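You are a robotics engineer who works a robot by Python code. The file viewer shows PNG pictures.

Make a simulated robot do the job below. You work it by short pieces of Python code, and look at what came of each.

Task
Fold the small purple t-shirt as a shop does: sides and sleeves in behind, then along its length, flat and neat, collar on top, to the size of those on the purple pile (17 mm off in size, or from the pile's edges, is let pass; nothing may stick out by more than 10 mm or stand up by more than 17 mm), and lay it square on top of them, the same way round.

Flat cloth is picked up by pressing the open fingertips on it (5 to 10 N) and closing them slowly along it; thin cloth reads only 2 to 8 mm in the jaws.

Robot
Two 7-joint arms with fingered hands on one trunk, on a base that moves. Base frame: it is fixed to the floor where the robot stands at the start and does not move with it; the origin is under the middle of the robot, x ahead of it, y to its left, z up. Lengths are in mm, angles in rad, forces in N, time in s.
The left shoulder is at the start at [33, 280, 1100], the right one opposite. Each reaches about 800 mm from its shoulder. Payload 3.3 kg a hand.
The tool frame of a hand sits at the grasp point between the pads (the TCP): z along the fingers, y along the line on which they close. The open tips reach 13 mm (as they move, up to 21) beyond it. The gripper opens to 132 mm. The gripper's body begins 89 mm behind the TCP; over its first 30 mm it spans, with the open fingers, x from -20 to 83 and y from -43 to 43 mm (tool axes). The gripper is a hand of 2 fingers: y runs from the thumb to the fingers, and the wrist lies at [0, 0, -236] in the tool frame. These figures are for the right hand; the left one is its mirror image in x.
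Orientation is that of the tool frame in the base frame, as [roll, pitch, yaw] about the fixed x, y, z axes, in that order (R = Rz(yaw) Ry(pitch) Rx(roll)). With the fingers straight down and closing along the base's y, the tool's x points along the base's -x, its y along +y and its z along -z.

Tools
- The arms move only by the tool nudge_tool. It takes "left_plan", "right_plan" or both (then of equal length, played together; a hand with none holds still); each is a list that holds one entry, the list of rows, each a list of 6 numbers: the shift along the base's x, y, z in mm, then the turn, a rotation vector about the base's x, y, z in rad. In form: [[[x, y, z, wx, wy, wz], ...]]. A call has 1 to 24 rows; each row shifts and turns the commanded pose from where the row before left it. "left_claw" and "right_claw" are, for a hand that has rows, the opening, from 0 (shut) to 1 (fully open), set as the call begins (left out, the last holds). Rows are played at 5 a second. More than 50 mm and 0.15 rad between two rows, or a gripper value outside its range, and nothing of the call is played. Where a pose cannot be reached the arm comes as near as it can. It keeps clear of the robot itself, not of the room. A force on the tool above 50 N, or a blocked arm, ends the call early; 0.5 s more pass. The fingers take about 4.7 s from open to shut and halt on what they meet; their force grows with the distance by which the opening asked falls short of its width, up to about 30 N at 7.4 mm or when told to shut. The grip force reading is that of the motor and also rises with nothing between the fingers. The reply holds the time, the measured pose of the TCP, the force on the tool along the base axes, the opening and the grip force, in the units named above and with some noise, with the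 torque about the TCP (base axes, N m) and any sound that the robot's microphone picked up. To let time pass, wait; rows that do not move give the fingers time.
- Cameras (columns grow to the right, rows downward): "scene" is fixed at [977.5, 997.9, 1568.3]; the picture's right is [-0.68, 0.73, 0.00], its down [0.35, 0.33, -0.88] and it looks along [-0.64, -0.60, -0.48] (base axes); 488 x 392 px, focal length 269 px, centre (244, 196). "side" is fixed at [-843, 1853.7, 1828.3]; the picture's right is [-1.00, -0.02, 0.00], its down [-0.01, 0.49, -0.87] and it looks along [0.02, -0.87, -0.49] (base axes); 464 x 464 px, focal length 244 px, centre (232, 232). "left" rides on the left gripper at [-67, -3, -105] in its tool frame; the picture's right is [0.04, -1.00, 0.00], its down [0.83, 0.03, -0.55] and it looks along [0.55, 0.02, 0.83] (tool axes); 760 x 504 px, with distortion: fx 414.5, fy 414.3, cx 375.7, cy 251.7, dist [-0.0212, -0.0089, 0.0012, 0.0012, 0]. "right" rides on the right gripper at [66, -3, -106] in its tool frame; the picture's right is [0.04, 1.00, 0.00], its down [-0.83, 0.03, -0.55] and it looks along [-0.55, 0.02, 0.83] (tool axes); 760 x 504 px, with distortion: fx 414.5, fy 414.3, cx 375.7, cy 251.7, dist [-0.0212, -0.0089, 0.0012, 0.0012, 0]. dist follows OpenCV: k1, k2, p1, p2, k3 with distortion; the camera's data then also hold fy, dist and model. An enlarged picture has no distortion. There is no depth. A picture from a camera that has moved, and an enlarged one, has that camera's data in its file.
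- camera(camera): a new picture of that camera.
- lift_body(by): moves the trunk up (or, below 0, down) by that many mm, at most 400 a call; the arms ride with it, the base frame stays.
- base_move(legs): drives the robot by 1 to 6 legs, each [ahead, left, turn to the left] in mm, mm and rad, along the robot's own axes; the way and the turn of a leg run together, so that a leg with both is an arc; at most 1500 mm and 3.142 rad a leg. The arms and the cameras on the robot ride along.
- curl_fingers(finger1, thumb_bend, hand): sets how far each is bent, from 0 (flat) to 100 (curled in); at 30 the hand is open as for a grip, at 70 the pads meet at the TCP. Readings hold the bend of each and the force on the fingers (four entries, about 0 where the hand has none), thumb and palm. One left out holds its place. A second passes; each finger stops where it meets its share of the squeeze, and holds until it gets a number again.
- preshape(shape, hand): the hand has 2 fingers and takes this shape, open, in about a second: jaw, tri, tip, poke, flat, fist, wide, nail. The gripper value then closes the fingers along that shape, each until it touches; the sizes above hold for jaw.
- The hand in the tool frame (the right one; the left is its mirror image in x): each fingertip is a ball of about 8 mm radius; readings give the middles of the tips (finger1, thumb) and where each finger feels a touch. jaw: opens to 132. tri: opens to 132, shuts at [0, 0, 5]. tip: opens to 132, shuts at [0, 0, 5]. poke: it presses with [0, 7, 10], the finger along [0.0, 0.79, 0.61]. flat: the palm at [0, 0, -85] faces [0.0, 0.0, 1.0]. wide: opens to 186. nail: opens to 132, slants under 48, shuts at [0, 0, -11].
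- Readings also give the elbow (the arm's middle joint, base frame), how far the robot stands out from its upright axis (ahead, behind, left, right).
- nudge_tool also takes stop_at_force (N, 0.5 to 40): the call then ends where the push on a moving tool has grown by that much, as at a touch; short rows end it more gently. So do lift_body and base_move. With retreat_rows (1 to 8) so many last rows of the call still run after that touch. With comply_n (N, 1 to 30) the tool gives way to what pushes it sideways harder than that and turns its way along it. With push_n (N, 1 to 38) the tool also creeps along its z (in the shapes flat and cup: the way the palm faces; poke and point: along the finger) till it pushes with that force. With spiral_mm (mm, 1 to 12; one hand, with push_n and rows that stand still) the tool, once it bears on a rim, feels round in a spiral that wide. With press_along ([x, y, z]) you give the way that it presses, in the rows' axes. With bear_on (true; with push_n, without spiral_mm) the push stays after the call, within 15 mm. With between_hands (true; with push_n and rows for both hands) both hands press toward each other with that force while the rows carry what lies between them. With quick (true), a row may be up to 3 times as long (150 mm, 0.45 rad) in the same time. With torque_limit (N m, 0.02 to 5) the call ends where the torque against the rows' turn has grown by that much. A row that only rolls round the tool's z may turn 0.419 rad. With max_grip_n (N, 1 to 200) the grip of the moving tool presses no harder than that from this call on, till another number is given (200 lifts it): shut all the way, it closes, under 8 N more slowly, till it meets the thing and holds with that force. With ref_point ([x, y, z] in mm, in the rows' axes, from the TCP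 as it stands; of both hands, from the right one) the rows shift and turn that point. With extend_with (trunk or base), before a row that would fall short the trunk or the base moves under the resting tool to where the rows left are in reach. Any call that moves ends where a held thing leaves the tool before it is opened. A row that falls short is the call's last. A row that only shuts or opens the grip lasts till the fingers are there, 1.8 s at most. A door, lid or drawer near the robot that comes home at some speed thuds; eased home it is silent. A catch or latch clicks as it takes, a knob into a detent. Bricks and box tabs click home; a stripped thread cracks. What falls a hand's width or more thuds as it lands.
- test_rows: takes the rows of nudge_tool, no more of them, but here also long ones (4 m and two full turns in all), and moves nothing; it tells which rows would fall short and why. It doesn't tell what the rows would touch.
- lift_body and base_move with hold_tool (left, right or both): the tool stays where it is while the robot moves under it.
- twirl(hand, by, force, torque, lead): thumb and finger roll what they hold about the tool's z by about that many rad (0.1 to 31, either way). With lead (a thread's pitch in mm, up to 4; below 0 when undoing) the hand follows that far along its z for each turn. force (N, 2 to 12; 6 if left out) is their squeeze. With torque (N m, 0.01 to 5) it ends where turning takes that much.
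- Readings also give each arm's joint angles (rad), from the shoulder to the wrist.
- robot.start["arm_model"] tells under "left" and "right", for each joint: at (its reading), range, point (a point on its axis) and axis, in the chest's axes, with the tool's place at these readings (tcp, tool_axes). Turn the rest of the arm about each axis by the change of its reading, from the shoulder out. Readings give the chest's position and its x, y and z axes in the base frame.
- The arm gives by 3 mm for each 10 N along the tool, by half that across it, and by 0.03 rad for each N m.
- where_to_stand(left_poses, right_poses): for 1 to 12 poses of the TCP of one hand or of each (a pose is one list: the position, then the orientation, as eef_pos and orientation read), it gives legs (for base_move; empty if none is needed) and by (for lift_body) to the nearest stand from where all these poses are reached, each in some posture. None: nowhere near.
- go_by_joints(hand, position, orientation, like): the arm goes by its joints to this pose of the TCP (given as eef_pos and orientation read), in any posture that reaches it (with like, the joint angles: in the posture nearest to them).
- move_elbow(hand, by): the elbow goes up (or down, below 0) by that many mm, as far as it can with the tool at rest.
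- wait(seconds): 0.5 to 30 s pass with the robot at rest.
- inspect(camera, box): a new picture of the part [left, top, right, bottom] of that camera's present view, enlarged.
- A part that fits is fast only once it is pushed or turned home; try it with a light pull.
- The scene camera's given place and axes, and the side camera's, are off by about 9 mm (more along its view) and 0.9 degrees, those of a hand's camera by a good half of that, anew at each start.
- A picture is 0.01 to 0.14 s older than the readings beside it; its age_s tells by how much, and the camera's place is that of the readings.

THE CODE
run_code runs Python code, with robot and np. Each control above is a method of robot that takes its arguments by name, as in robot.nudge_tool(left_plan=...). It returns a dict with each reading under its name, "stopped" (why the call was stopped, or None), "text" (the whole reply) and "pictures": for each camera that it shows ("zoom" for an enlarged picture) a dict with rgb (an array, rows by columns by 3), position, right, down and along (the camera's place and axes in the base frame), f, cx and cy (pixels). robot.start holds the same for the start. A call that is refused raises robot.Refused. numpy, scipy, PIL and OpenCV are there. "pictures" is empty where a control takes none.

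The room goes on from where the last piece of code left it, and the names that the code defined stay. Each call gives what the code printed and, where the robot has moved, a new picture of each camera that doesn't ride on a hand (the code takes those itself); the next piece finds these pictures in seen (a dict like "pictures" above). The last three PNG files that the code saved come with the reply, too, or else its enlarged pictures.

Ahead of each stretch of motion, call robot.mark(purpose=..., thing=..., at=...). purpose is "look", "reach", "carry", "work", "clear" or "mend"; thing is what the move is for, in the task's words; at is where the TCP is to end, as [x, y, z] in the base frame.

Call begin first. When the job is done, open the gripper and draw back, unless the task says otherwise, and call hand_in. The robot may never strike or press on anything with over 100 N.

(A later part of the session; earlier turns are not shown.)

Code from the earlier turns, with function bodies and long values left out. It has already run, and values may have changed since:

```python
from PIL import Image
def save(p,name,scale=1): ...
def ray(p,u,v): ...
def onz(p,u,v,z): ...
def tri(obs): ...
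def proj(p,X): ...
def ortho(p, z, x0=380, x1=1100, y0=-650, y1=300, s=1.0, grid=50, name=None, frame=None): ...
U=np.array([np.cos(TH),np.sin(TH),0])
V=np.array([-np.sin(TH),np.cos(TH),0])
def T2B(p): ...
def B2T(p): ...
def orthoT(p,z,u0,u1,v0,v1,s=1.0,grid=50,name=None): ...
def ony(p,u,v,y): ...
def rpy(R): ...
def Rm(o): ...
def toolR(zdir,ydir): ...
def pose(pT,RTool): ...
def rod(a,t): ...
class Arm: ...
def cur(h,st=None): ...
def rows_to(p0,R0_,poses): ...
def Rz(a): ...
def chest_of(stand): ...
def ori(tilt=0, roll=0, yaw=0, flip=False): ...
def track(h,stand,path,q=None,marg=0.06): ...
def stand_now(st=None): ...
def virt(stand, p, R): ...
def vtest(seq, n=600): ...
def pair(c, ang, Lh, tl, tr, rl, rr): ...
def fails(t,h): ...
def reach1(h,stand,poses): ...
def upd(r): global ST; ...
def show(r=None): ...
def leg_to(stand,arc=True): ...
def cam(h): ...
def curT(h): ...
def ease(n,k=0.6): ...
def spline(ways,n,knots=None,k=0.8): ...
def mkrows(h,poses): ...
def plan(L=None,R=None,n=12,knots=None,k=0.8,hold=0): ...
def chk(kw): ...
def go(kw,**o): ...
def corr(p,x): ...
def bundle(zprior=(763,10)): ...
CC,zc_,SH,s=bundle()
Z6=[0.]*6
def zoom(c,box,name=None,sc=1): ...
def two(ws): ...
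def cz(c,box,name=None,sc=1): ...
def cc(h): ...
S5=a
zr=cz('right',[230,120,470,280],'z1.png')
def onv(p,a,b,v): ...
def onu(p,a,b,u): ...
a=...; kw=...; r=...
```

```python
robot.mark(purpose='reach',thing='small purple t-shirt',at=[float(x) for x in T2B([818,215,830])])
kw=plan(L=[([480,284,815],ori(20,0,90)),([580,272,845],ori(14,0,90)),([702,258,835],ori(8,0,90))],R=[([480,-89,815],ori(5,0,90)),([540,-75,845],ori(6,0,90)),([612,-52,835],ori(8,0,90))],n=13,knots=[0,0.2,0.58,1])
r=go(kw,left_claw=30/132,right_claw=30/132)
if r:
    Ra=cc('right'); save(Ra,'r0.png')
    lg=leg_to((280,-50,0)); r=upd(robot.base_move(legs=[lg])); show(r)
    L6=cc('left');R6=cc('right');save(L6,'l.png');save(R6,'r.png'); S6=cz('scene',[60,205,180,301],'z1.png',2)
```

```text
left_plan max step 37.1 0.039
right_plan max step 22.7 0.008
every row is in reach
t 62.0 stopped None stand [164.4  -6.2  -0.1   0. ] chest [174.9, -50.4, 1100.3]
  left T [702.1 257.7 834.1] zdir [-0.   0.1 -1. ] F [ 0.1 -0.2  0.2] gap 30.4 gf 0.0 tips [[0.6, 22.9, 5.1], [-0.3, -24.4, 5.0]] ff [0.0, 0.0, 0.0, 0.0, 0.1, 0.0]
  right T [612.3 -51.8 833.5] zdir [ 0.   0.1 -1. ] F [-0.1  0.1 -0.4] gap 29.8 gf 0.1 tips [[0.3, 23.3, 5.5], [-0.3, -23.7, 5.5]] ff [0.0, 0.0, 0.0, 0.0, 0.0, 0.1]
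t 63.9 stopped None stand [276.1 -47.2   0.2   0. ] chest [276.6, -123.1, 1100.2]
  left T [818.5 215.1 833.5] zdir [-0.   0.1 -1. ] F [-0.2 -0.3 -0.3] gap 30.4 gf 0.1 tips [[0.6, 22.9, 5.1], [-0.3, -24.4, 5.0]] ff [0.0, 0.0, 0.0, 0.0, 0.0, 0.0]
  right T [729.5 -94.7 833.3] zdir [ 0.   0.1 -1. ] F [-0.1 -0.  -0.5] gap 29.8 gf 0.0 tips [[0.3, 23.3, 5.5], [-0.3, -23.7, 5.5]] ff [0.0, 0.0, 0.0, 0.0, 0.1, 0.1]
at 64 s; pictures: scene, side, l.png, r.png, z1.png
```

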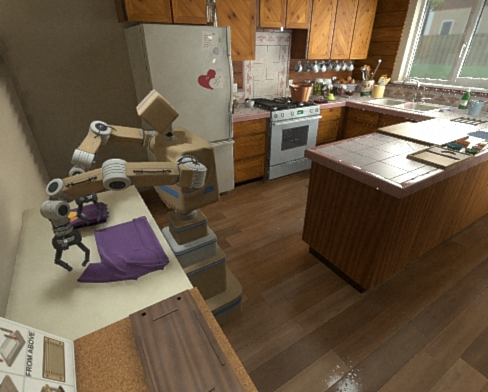

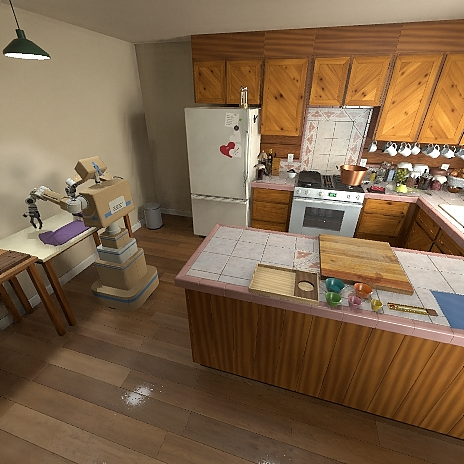

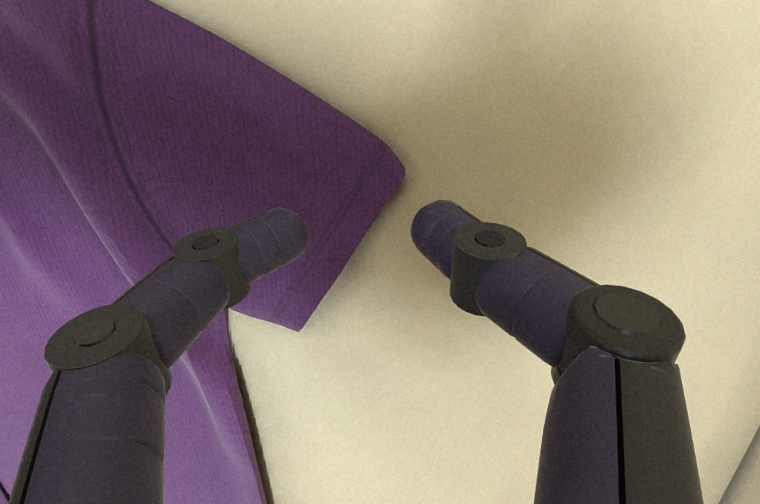

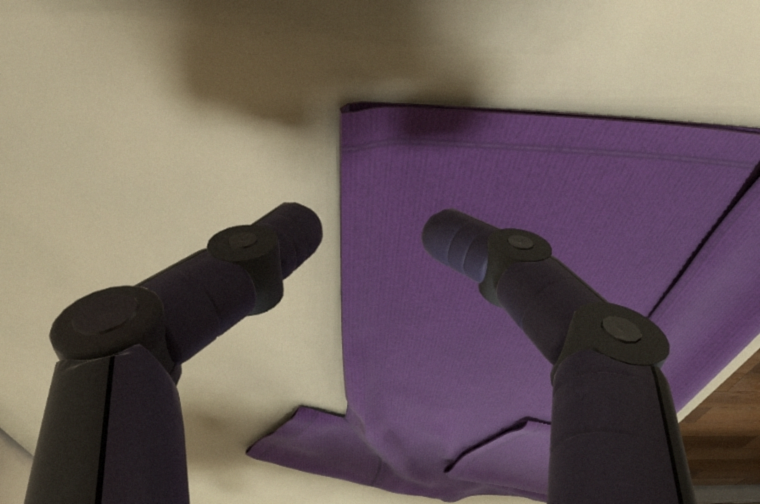

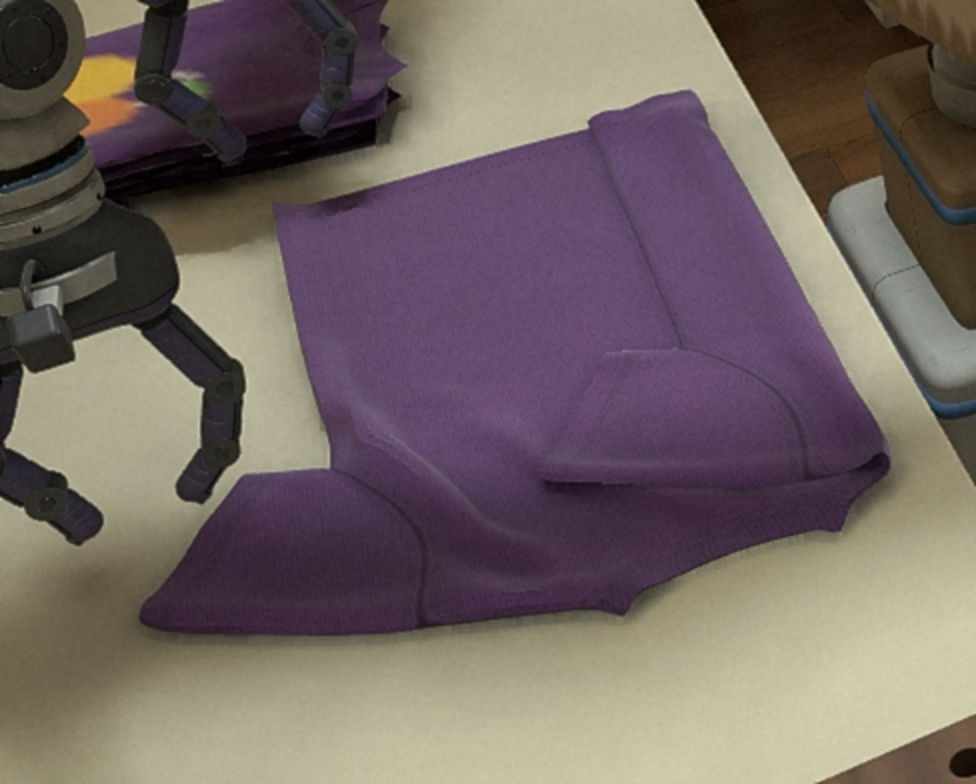

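```python
for px in [(680,91),(697,95),(640,102),(600,113),(590,125),(450,165),(275,204)]:
    print(px,onv(S6,px[0]/2,px[1]/2,-105))
print('before',onv(S5,662/2,83/2,-105))
zr=cz('right',[300,80,460,180],'z1.png')
a=orthoT(R6,766,600,800,-130,30,s=3,grid=10); b=orthoT(L6,766,680,880,110,270,s=3,grid=10)
im=Image.new('RGB',(960,600)); im.paste(b,(0,0)); im.paste(a,(480,0)); im.save('o1.png')
zd2=zoom('side',[30,205,95,270],'z2.png',2)
```

```text
(680, 91) [ 501.2 -105.   778.6]
(697, 95) [ 491.3 -105.   772.1]
(640, 102) [ 526.9 -105.   778.8]
(600, 113) [ 552.1 -105.   778.9]
(590, 125) [ 559.6 -105.   772.2]
(450, 165) [ 644.8 -105.   771.7]
(275, 204) [ 743.1 -105.   778.8]
before [ 511.1 -105.   788.2]
at 64 s; pictures: z1.png, o1.png, z2.png
```

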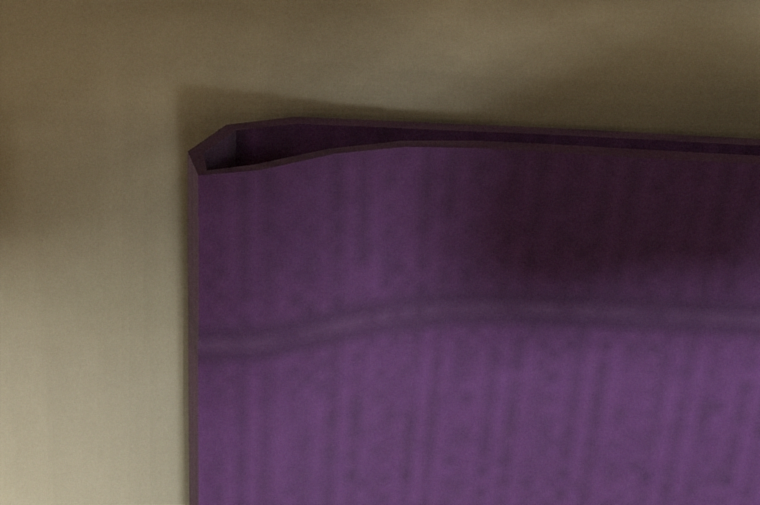

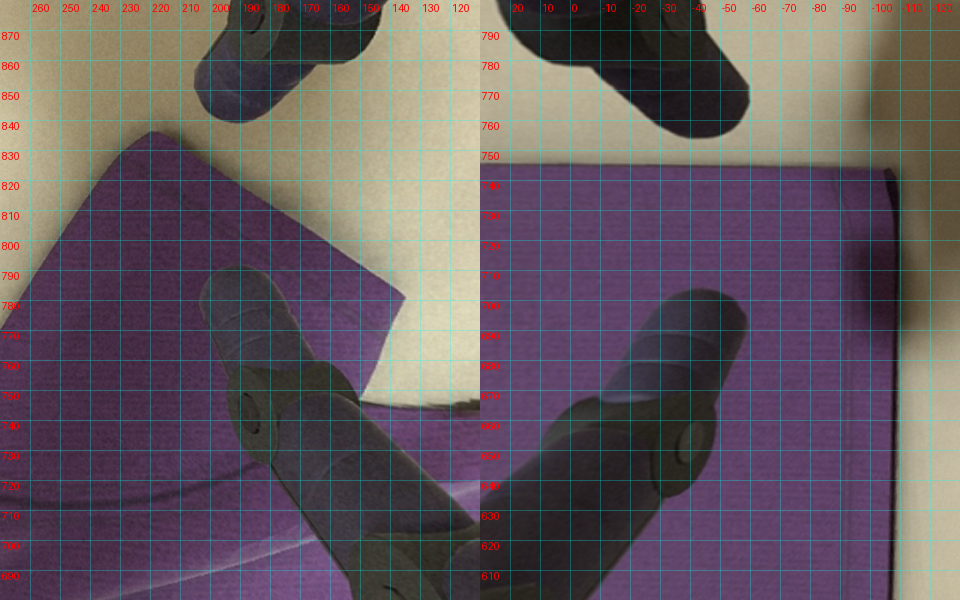

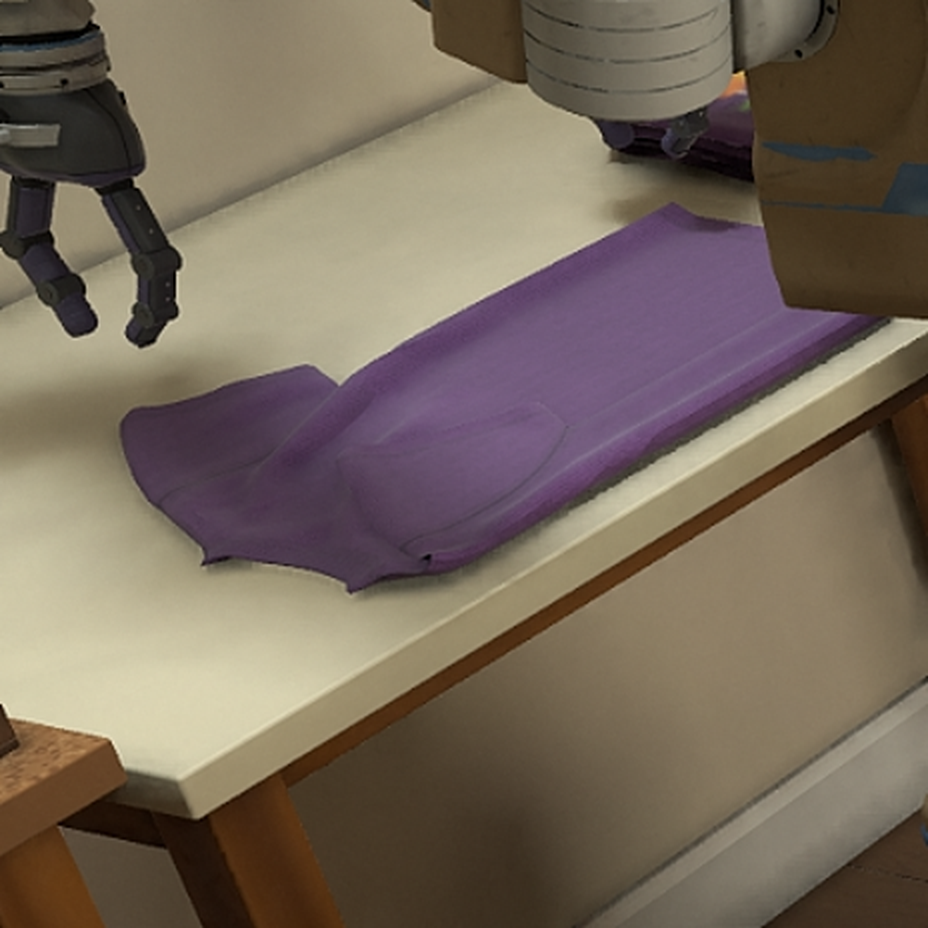

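```python
kw=plan(L=[([821,216,783],ori(8,0,90))],R=[([733,-96,783],ori(8,0,90))],n=5)
r=go(kw)
if r:
    r=upd(robot.nudge_tool(left_plan=[[Z6]*6],right_plan=[[Z6]*6],push_n=7,press_along=[0,0,-1])); show(r)
    save(cam('left'),'l.png');save(cam('right'),'r.png')
```

```text
left_plan max step 14.5 0.002
right_plan max step 14.5 0.001
every row is in reach
t 65.5 stopped None stand [275.8 -47.1   0.2   0. ] chest [276.0, -122.8, 1100.8]
  left T [820.9 215.5 783. ] zdir [ 0.   0.1 -1. ] F [-0.2 -0.3 -0.1] gap 30.4 gf 0.1 tips [[0.6, 22.9, 5.1], [-0.3, -24.4, 5.0]] ff [0.0, 0.0, 0.0, 0.1, 0.1, 0.0]
  right T [732.9 -95.6 783. ] zdir [ 0.   0.1 -1. ] F [-0.   0.1 -0.3] gap 29.8 gf 0.1 tips [[0.3, 23.3, 5.5], [-0.3, -23.7, 5.5]] ff [0.0, 0.0, 0.0, 0.0, 0.0, 0.0]
t 67.2 stopped None stand [275.8 -47.1   0.2   0. ] chest [274.3, -122.6, 1101.0]
  left T [820.  216.  774.4] zdir [ 0.   0.1 -1. ] F [-0.6  1.   8.2] gap 31.3 gf 0.0 tips [[-0.7, 22.0, 5.7], [-0.3, -24.4, 5.0]] ff [0.1, 0.1, 0.0, 0.1, 1.7, 0.1]
  right T [731.9 -95.4 774.6] zdir [-0.   0.1 -1. ] F [-0.9 -0.1  7.6] gap 31.0 gf 0.1 tips [[0.0, 22.1, 3.8], [-0.3, -23.7, 5.5]] ff [0.0, 0.1, 0.0, 0.0, 1.2, 0.0]
at 67 s; pictures: scene, side, l.png, r.png
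```

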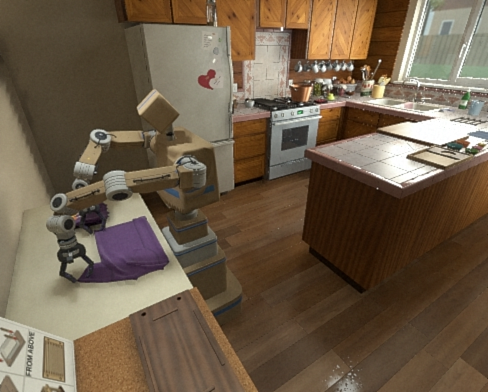

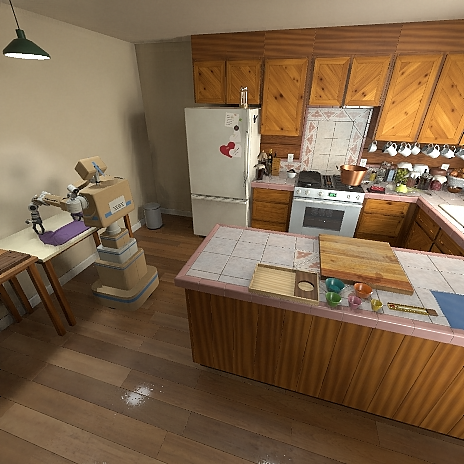

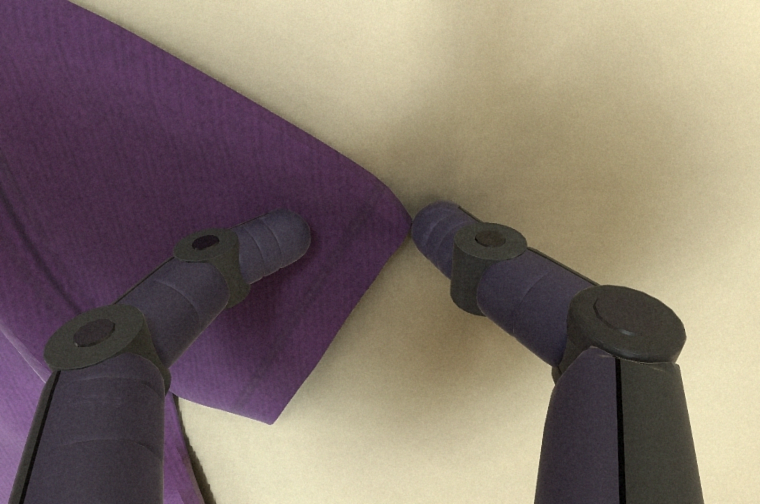

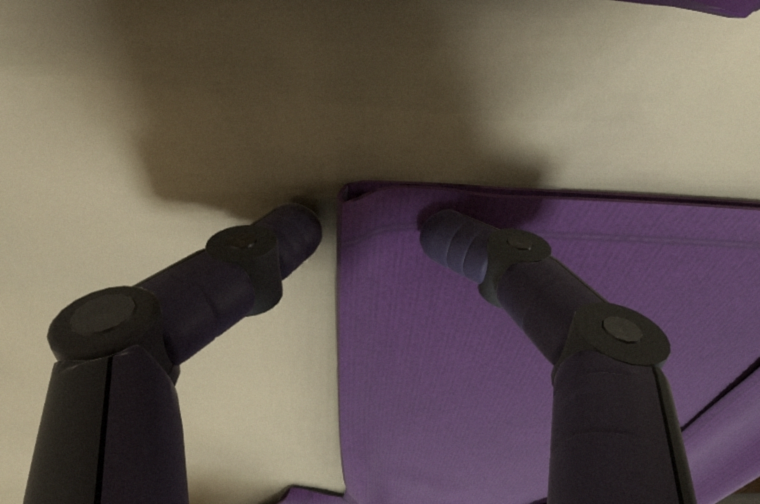

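```python
robot.mark(purpose='work',thing='small purple t-shirt',at=[float(x) for x in T2B([814,216,774])])
def rowT(d): return [float(x) for x in T2B(d)]+[0.,0.,0.]
rows=[rowT([-1.2,0,0])]*5+[Z6]*2
r=upd(robot.nudge_tool(left_plan=[rows],right_plan=[rows],left_claw=0,right_claw=0,push_n=7,press_along=[0,0,-1])); show(r)
zoom('left',[220,100,520,330],'l.png');zoom('right',[240,120,540,320],'r.png'); cz('scene',[60,205,180,301],'z1.png',2)
```

```text
t 69.1 stopped None stand [275.8 -47.1   0.2   0. ] chest [274.8, -122.8, 1100.9]
  left T [814.2 215.6 776. ] zdir [ 0.   0.1 -1. ] F [-0.8 -0.5  7.3] gap 0.0 gf 30.3 tips [[-0.1, 10.5, 6.2], [0.3, -4.7, 7.0]] ff [0.0, 0.0, 0.0, 0.0, 2.5, 0.1]
  right T [726.8 -95.6 774.9] zdir [ 0.   0.1 -1. ] F [0.7 0.4 5.8] gap 0.3 gf 30.5 tips [[0.2, 11.9, 4.9], [-0.2, -4.3, 5.4]] ff [0.0, 0.1, 0.1, 0.0, 2.7, 0.0]
at 70 s; pictures: scene, side, l.png, r.png, z1.png
```

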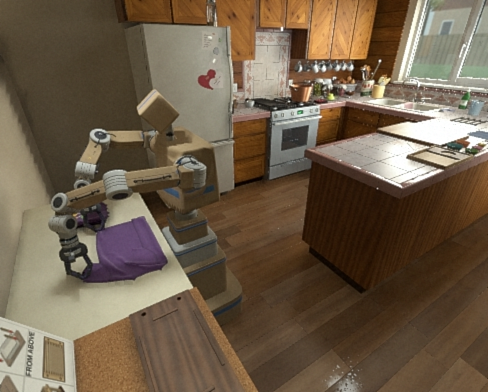

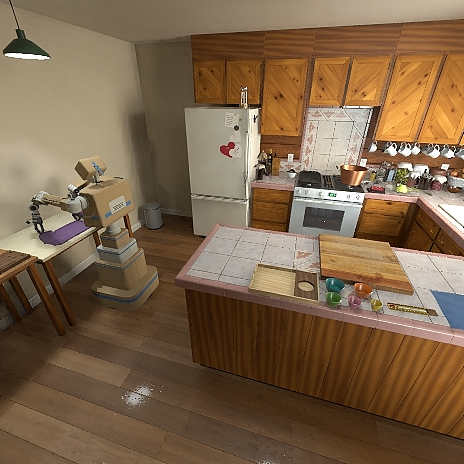

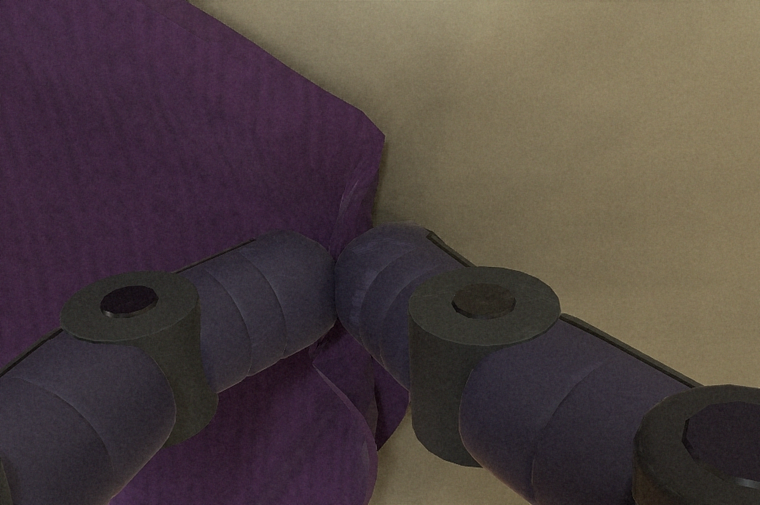

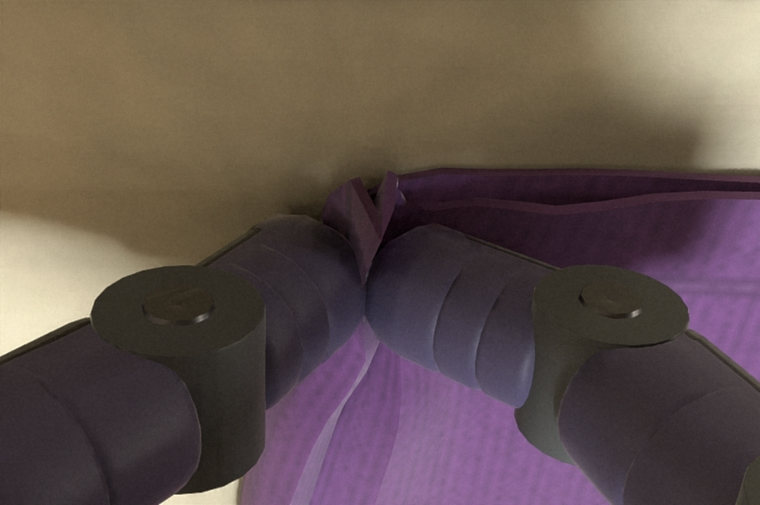

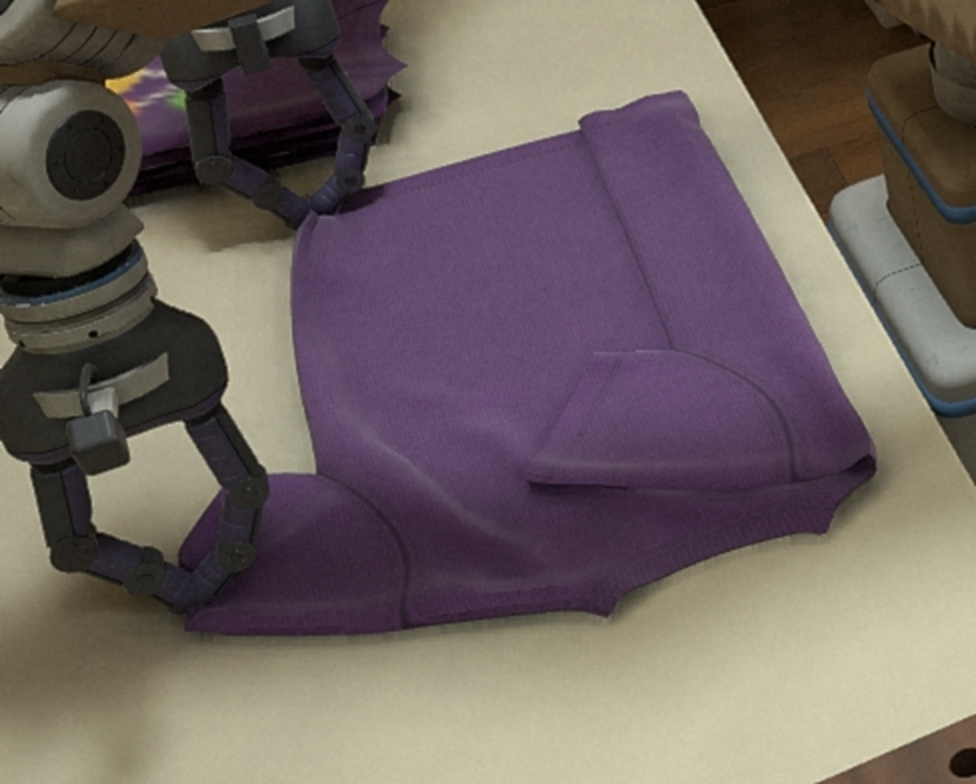

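```python
kw=plan(L=[([811,216,798],ori(8,0,90))],R=[([723,-96,793],ori(8,0,90))],n=4)
r=go(kw)
zoom('left',[220,100,520,330],'l.png');zoom('right',[240,120,540,320],'r.png'); cz('scene',[60,205,180,301],'z1.png',2)
```

```text
left_plan max step 7.4 0.002
right_plan max step 6.2 0.001
every row is in reach
t 73.3 stopped None stand [275.8 -47.1   0.2   0. ] chest [275.9, -122.7, 1101.6]
  left T [810.9 216.8 793.7] zdir [-0.   0.1 -1. ] F [ 0.1 -0.2  0.1] gap 0.0 gf 28.6 tips [[-0.3, 7.7, 4.7], [0.0, -2.6, 3.6]] ff [0.0, 0.0, 0.0, 0.0, 0.0, 0.0]
  right T [722.4 -95.8 790.8] zdir [ 0.   0.1 -1. ] F [-0.2  0.1 -0.3] gap 0.9 gf 14.0 tips [[0.1, 11.3, 4.9], [-0.2, -5.3, 5.1]] ff [0.0, 0.1, 0.1, 0.0, 0.0, 0.0]
at 74 s; pictures: scene, side, l.png, r.png, z1.png
```

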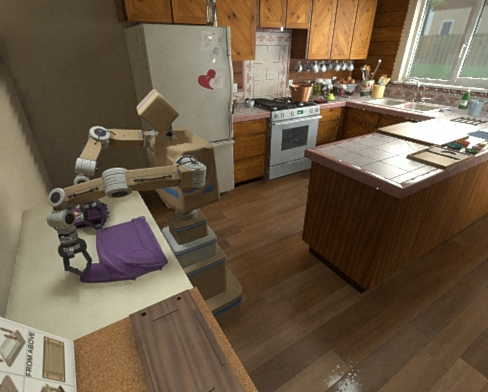

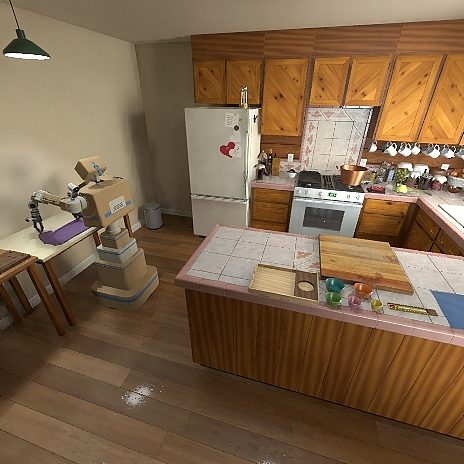

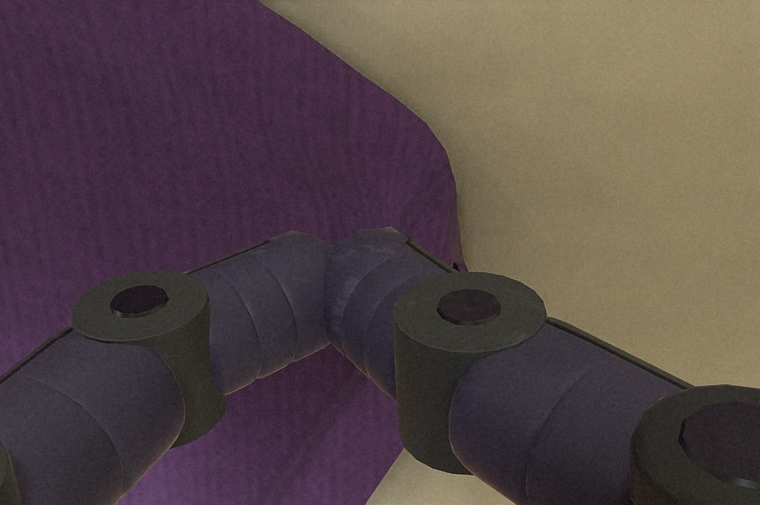

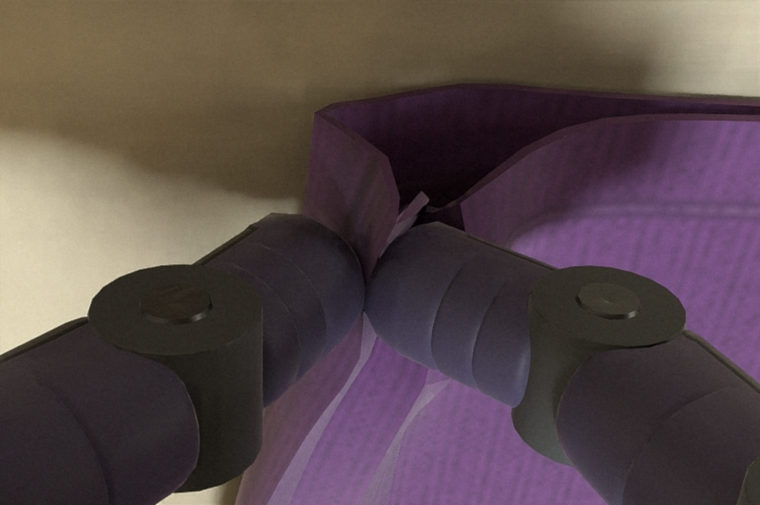

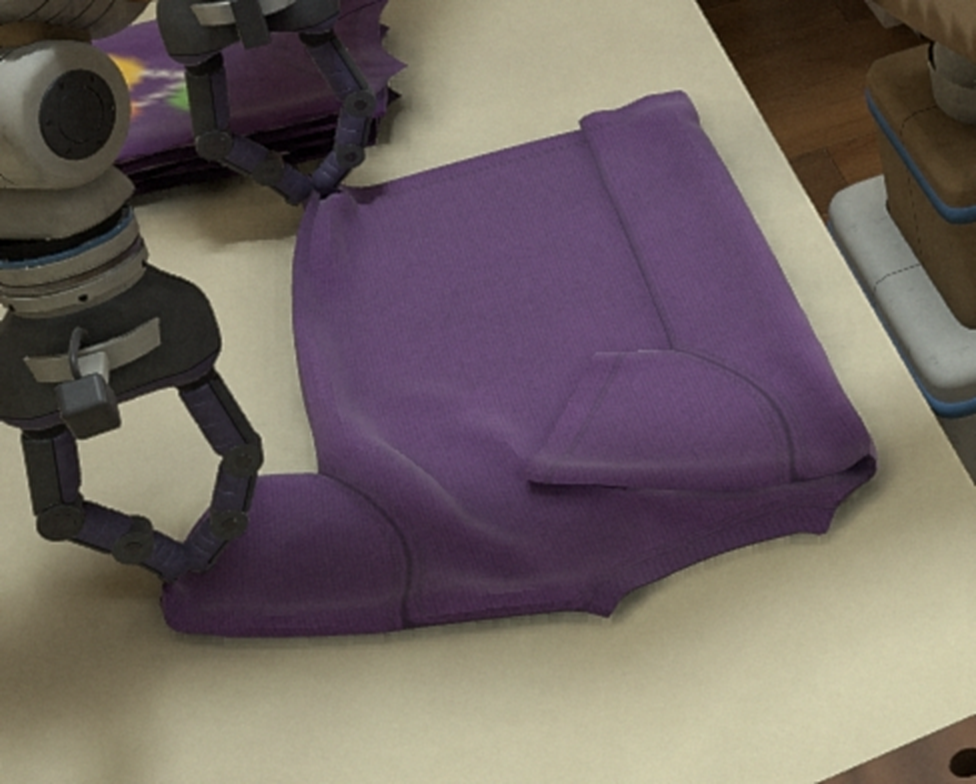

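```python
L7=cc('left'); S7=cz('scene',[60,205,180,301])
a=orthoT(L7,768,700,880,120,300,s=3,grid=10); b=orthoT(S7,768,700,880,120,300,s=3,grid=10)
im=Image.new('RGB',(1080,540)); im.paste(a,(0,0)); im.paste(b,(540,0)); im.save('o1.png')
orthoT(S7,766,450,900,-160,380,s=1.8,grid=25,name='o2.png'); zoom('side',[30,205,95,270],'z2.png',2)
```

```text
at 77 s; pictures: o1.png, o2.png, z2.png
```

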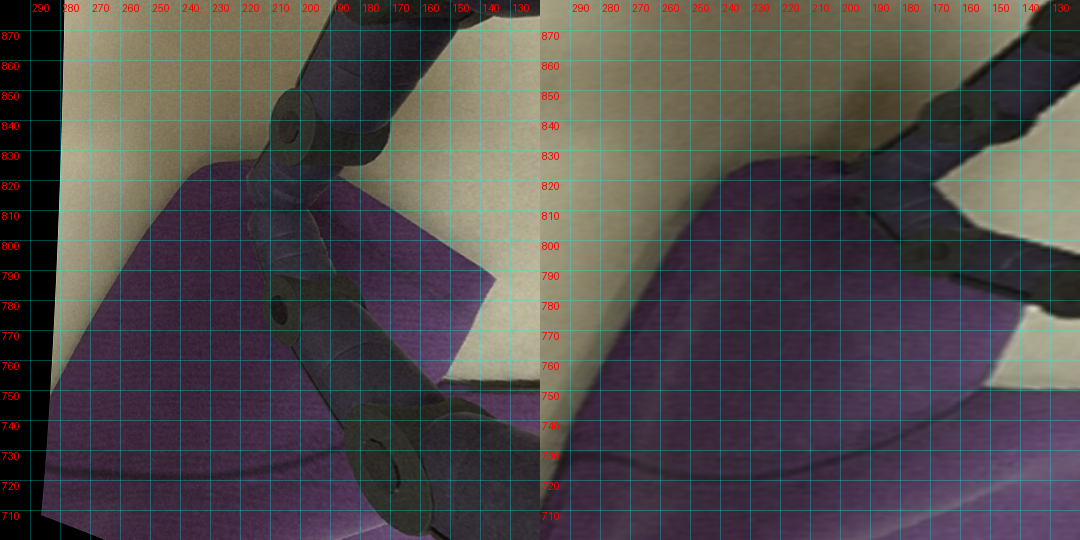

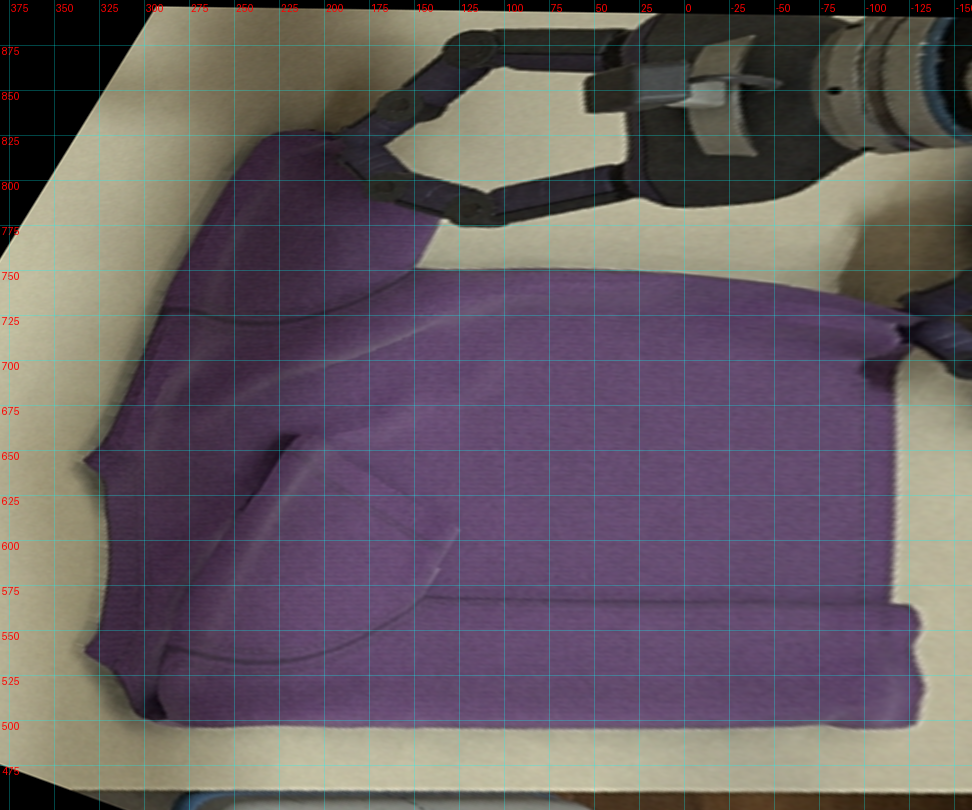

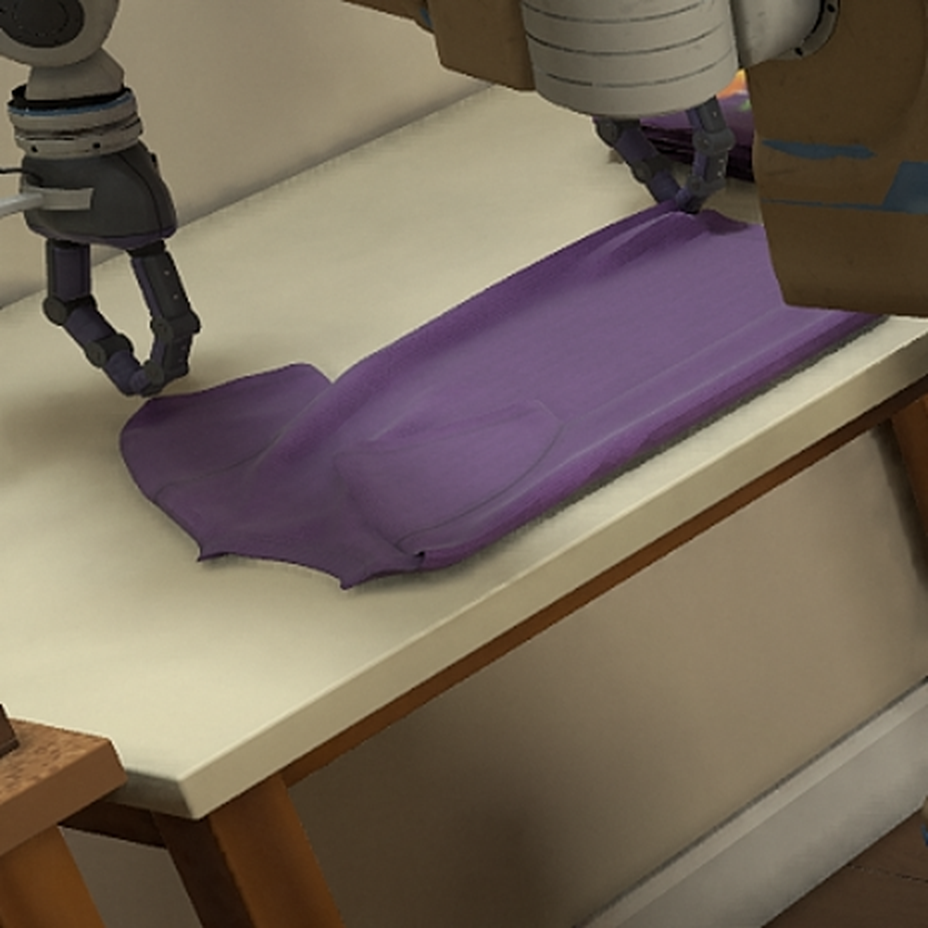

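```python
robot.mark(purpose='mend',thing='small purple t-shirt',at=[float(x) for x in T2B([794,213,775])])
kw=plan(L=[([803,214,796],ori(8,0,90)),([794,213,792],ori(8,0,90)),([794,213,784],ori(8,0,90))],n=8,knots=[0,0.35,0.75,1],k=0.3)
r=go(kw,left_claw=39/132)
if r:
    r=upd(robot.nudge_tool(left_plan=[[Z6]*6],push_n=7,press_along=[0,0,-1])); show(r)
    save(cam('left'),'l0.png')
    rows=[rowT([-2,0,0])]*7+[Z6]*2
    r=upd(robot.nudge_tool(left_plan=[rows],left_claw=0,push_n=7,press_along=[0,0,-1])); show(r)
    zoom('left',[220,100,520,330],'l.png'); cz('scene',[60,205,180,301],'z1.png',2)
```

```text
left_plan max step 4.1 0.002
every row is in reach
t 79.8 stopped None stand [275.8 -47.1   0.2   0. ] chest [275.9, -122.7, 1101.6]
  left T [795.  212.4 784.2] zdir [ 0.   0.1 -1. ] F [-0.4 -0.1 -0.1] gap 40.6 gf 0.1 tips [[0.1, 26.8, 4.6], [0.1, -28.4, 3.8]] ff [0.0, 0.0, 0.1, 0.1, 0.1, 0.0]
  right T [722.5 -95.8 790.5] zdir [ 0.   0.1 -1. ] F [-0.2  0.4 -0.3] gap 0.9 gf 13.8 tips [[0.1, 11.3, 4.9], [-0.2, -5.3, 5.1]] ff [0.0, 0.1, 0.0, 0.0, 0.0, 0.0]
t 81.5 stopped None stand [275.8 -47.1   0.2   0. ] chest [275.2, -122.8, 1101.7]
  left T [795.1 211.9 774.6] zdir [ 0.   0.1 -1. ] F [ 0.4 -0.2  5.6] gap 36.3 gf 5.7 tips [[-0.3, 23.1, 4.2], [-0.8, -25.5, 3.7]] ff [0.0, 0.0, 0.1, 0.1, 0.0, 0.0]
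  right T [722.2 -95.9 790.3] zdir [ 0.   0.1 -1. ] F [-0.2  0.4 -0.2] gap 0.9 gf 13.4 tips [[0.1, 11.3, 4.9], [-0.2, -5.3, 5.1]] ff [0.1, 0.0, 0.1, 0.0, 0.0, 0.0]
t 83.8 stopped None stand [275.8 -47.1   0.2   0. ] chest [275.4, -122.9, 1101.6]
  left T [782.4 211.7 772.1] zdir [ 0.   0.1 -1. ] F [ 1.7 -0.4  7. ] gap 16.4 gf 30.0 tips [[0.0, 6.4, 1.2], [0.3, -8.5, 0.9]] ff [0.0, 0.0, 0.1, 0.1, 0.0, 0.1]
  right T [722.3 -96.  790.5] zdir [ 0.   0.1 -1. ] F [-0.3  0.2 -0.3] gap 0.9 gf 13.4 tips [[0.1, 11.3, 4.9], [-0.2, -5.3, 5.1]] ff [0.1, 0.1, 0.0, 0.0, 0.0, 0.0]
at 84 s; pictures: scene, side, l0.png, l.png, z1.png
```

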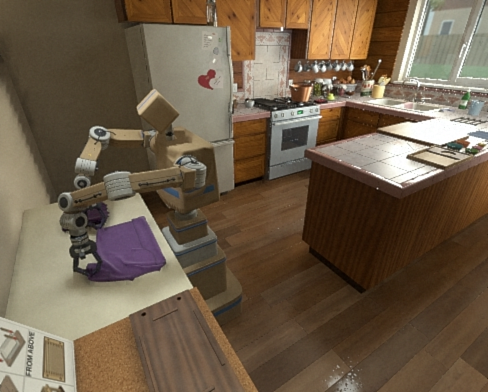

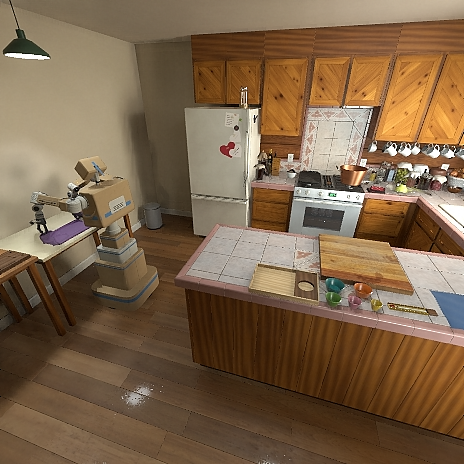

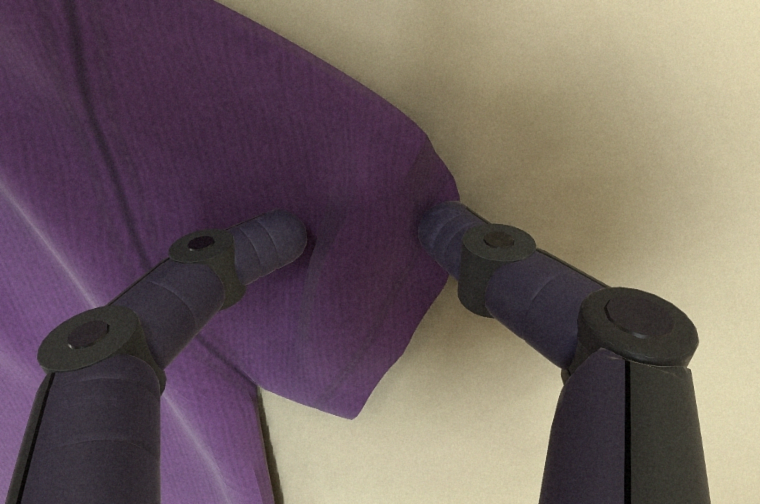

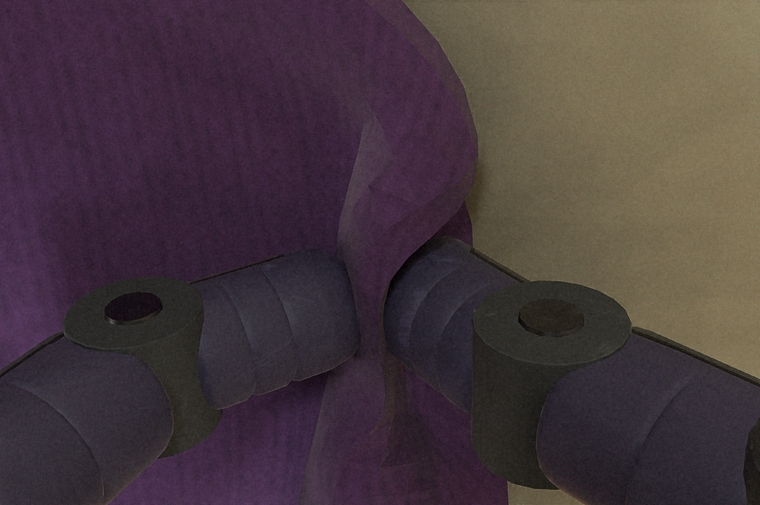

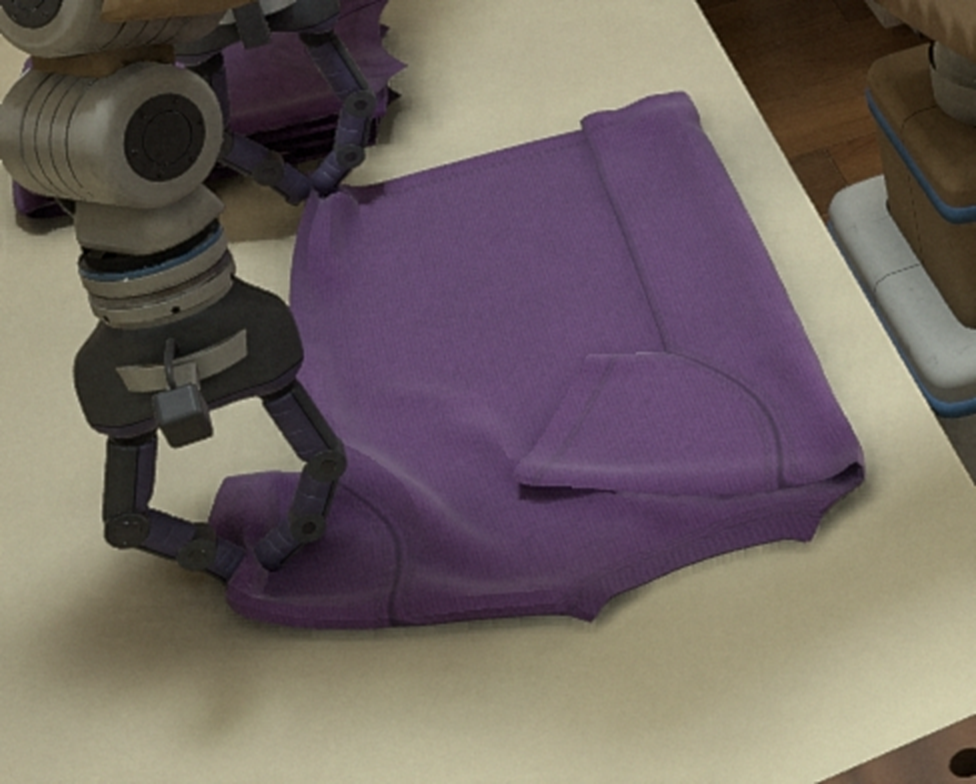

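```python
S8=cz('scene',[60,205,180,301])
orthoT(S8,768,450,900,-160,380,s=1.8,grid=25,name='o2.png')
save(cam('left'),'l.png'); save(cam('right'),'r.png')
```

```text
at 87 s; pictures: o2.png, l.png, r.png
```

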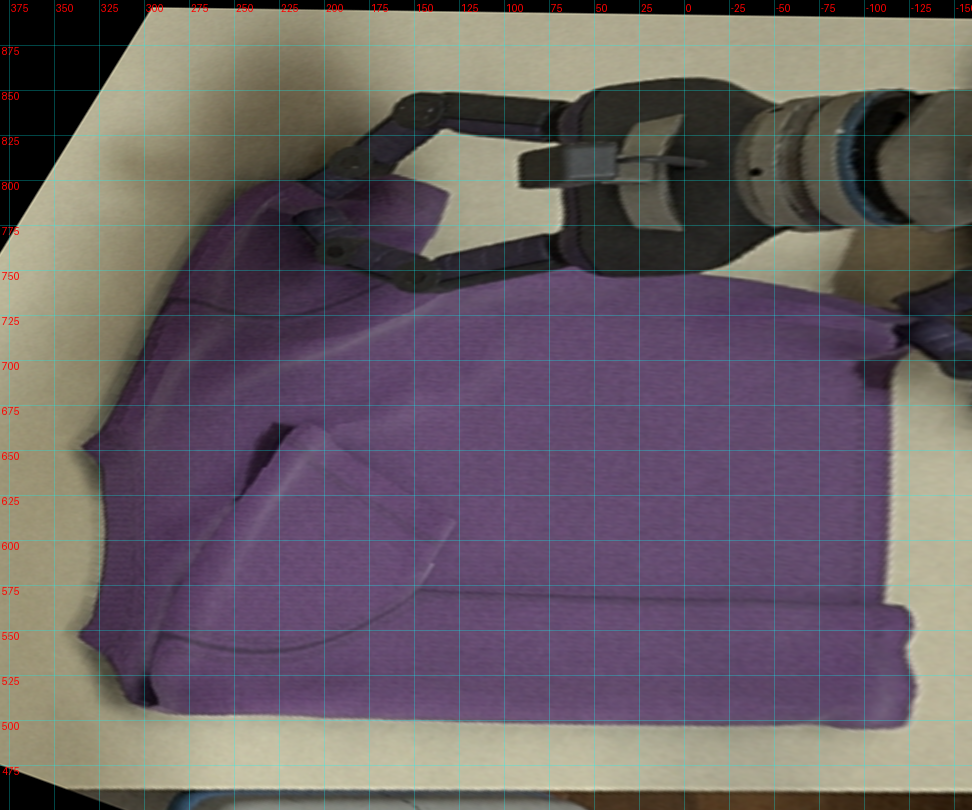

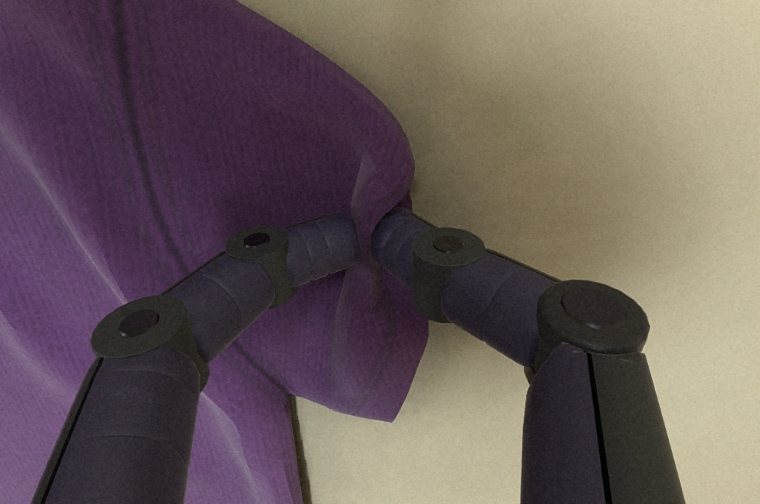

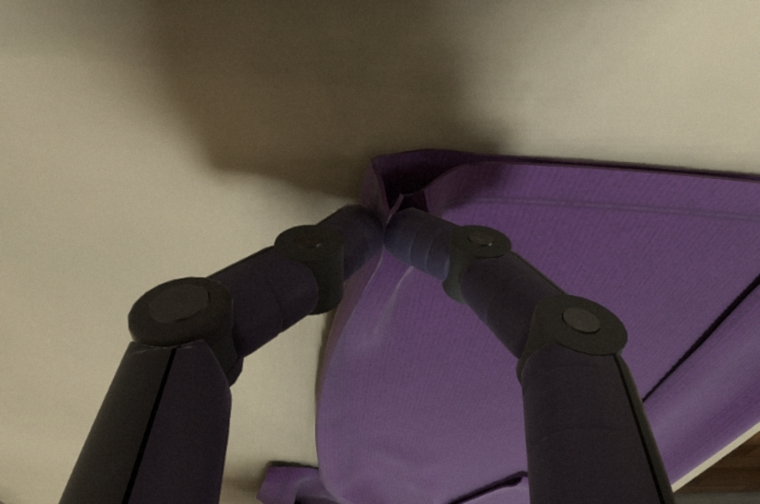

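```python
robot.mark(purpose='work',thing='small purple t-shirt',at=[float(x) for x in T2B([592,224,790])])
Lw=[([767,214,820],ori(8,0,90)),([722,217,853],ori(8,-4,90)),([662,220,851],ori(8,-8,90)),([606,223,812],ori(8,-10,90))]
Rw=[([716,-96,797],ori(8,0,90)),([696,-96,812],ori(8,-6,90)),([662,-96,815],ori(8,-12,90)),([626,-96,798],ori(8,-17,90))]
kw=plan(L=Lw,R=Rw,n=22,knots=[0,0.22,0.46,0.72,1])
r=go(kw)
if r:
    S9=cz('scene',[60,205,180,301],'z1.png',2); L9=cc('left');R9=cc('right'); save(L9,'l.png'); save(R9,'r.png')
```

```text
left_plan max step 16.3 0.024
right_plan max step 9.0 0.036
every row is in reach
t 92.8 stopped None stand [275.8 -47.1   0.2   0. ] chest [274.9, -122.0, 1100.0]
  left T [604.5 223.7 808.8] zdir [ 0.2  0.1 -1. ] F [-0.5  0.1  0.1] gap 14.3 gf 30.6 tips [[0.0, 6.4, 1.2], [0.4, -10.7, 1.1]] ff [0.1, 0.0, 0.0, 0.1, 0.1, 0.0]
  right T [625.8 -96.7 798. ] zdir [ 0.3  0.1 -0.9] F [-0.1  0.4 -0.2] gap 0.9 gf 13.5 tips [[0.1, 11.3, 4.9], [-0.2, -5.3, 5.1]] ff [0.0, 0.0, 0.0, 0.0, 0.1, 0.0]
at 93 s; pictures: scene, side, z1.png, l.png, r.png
```

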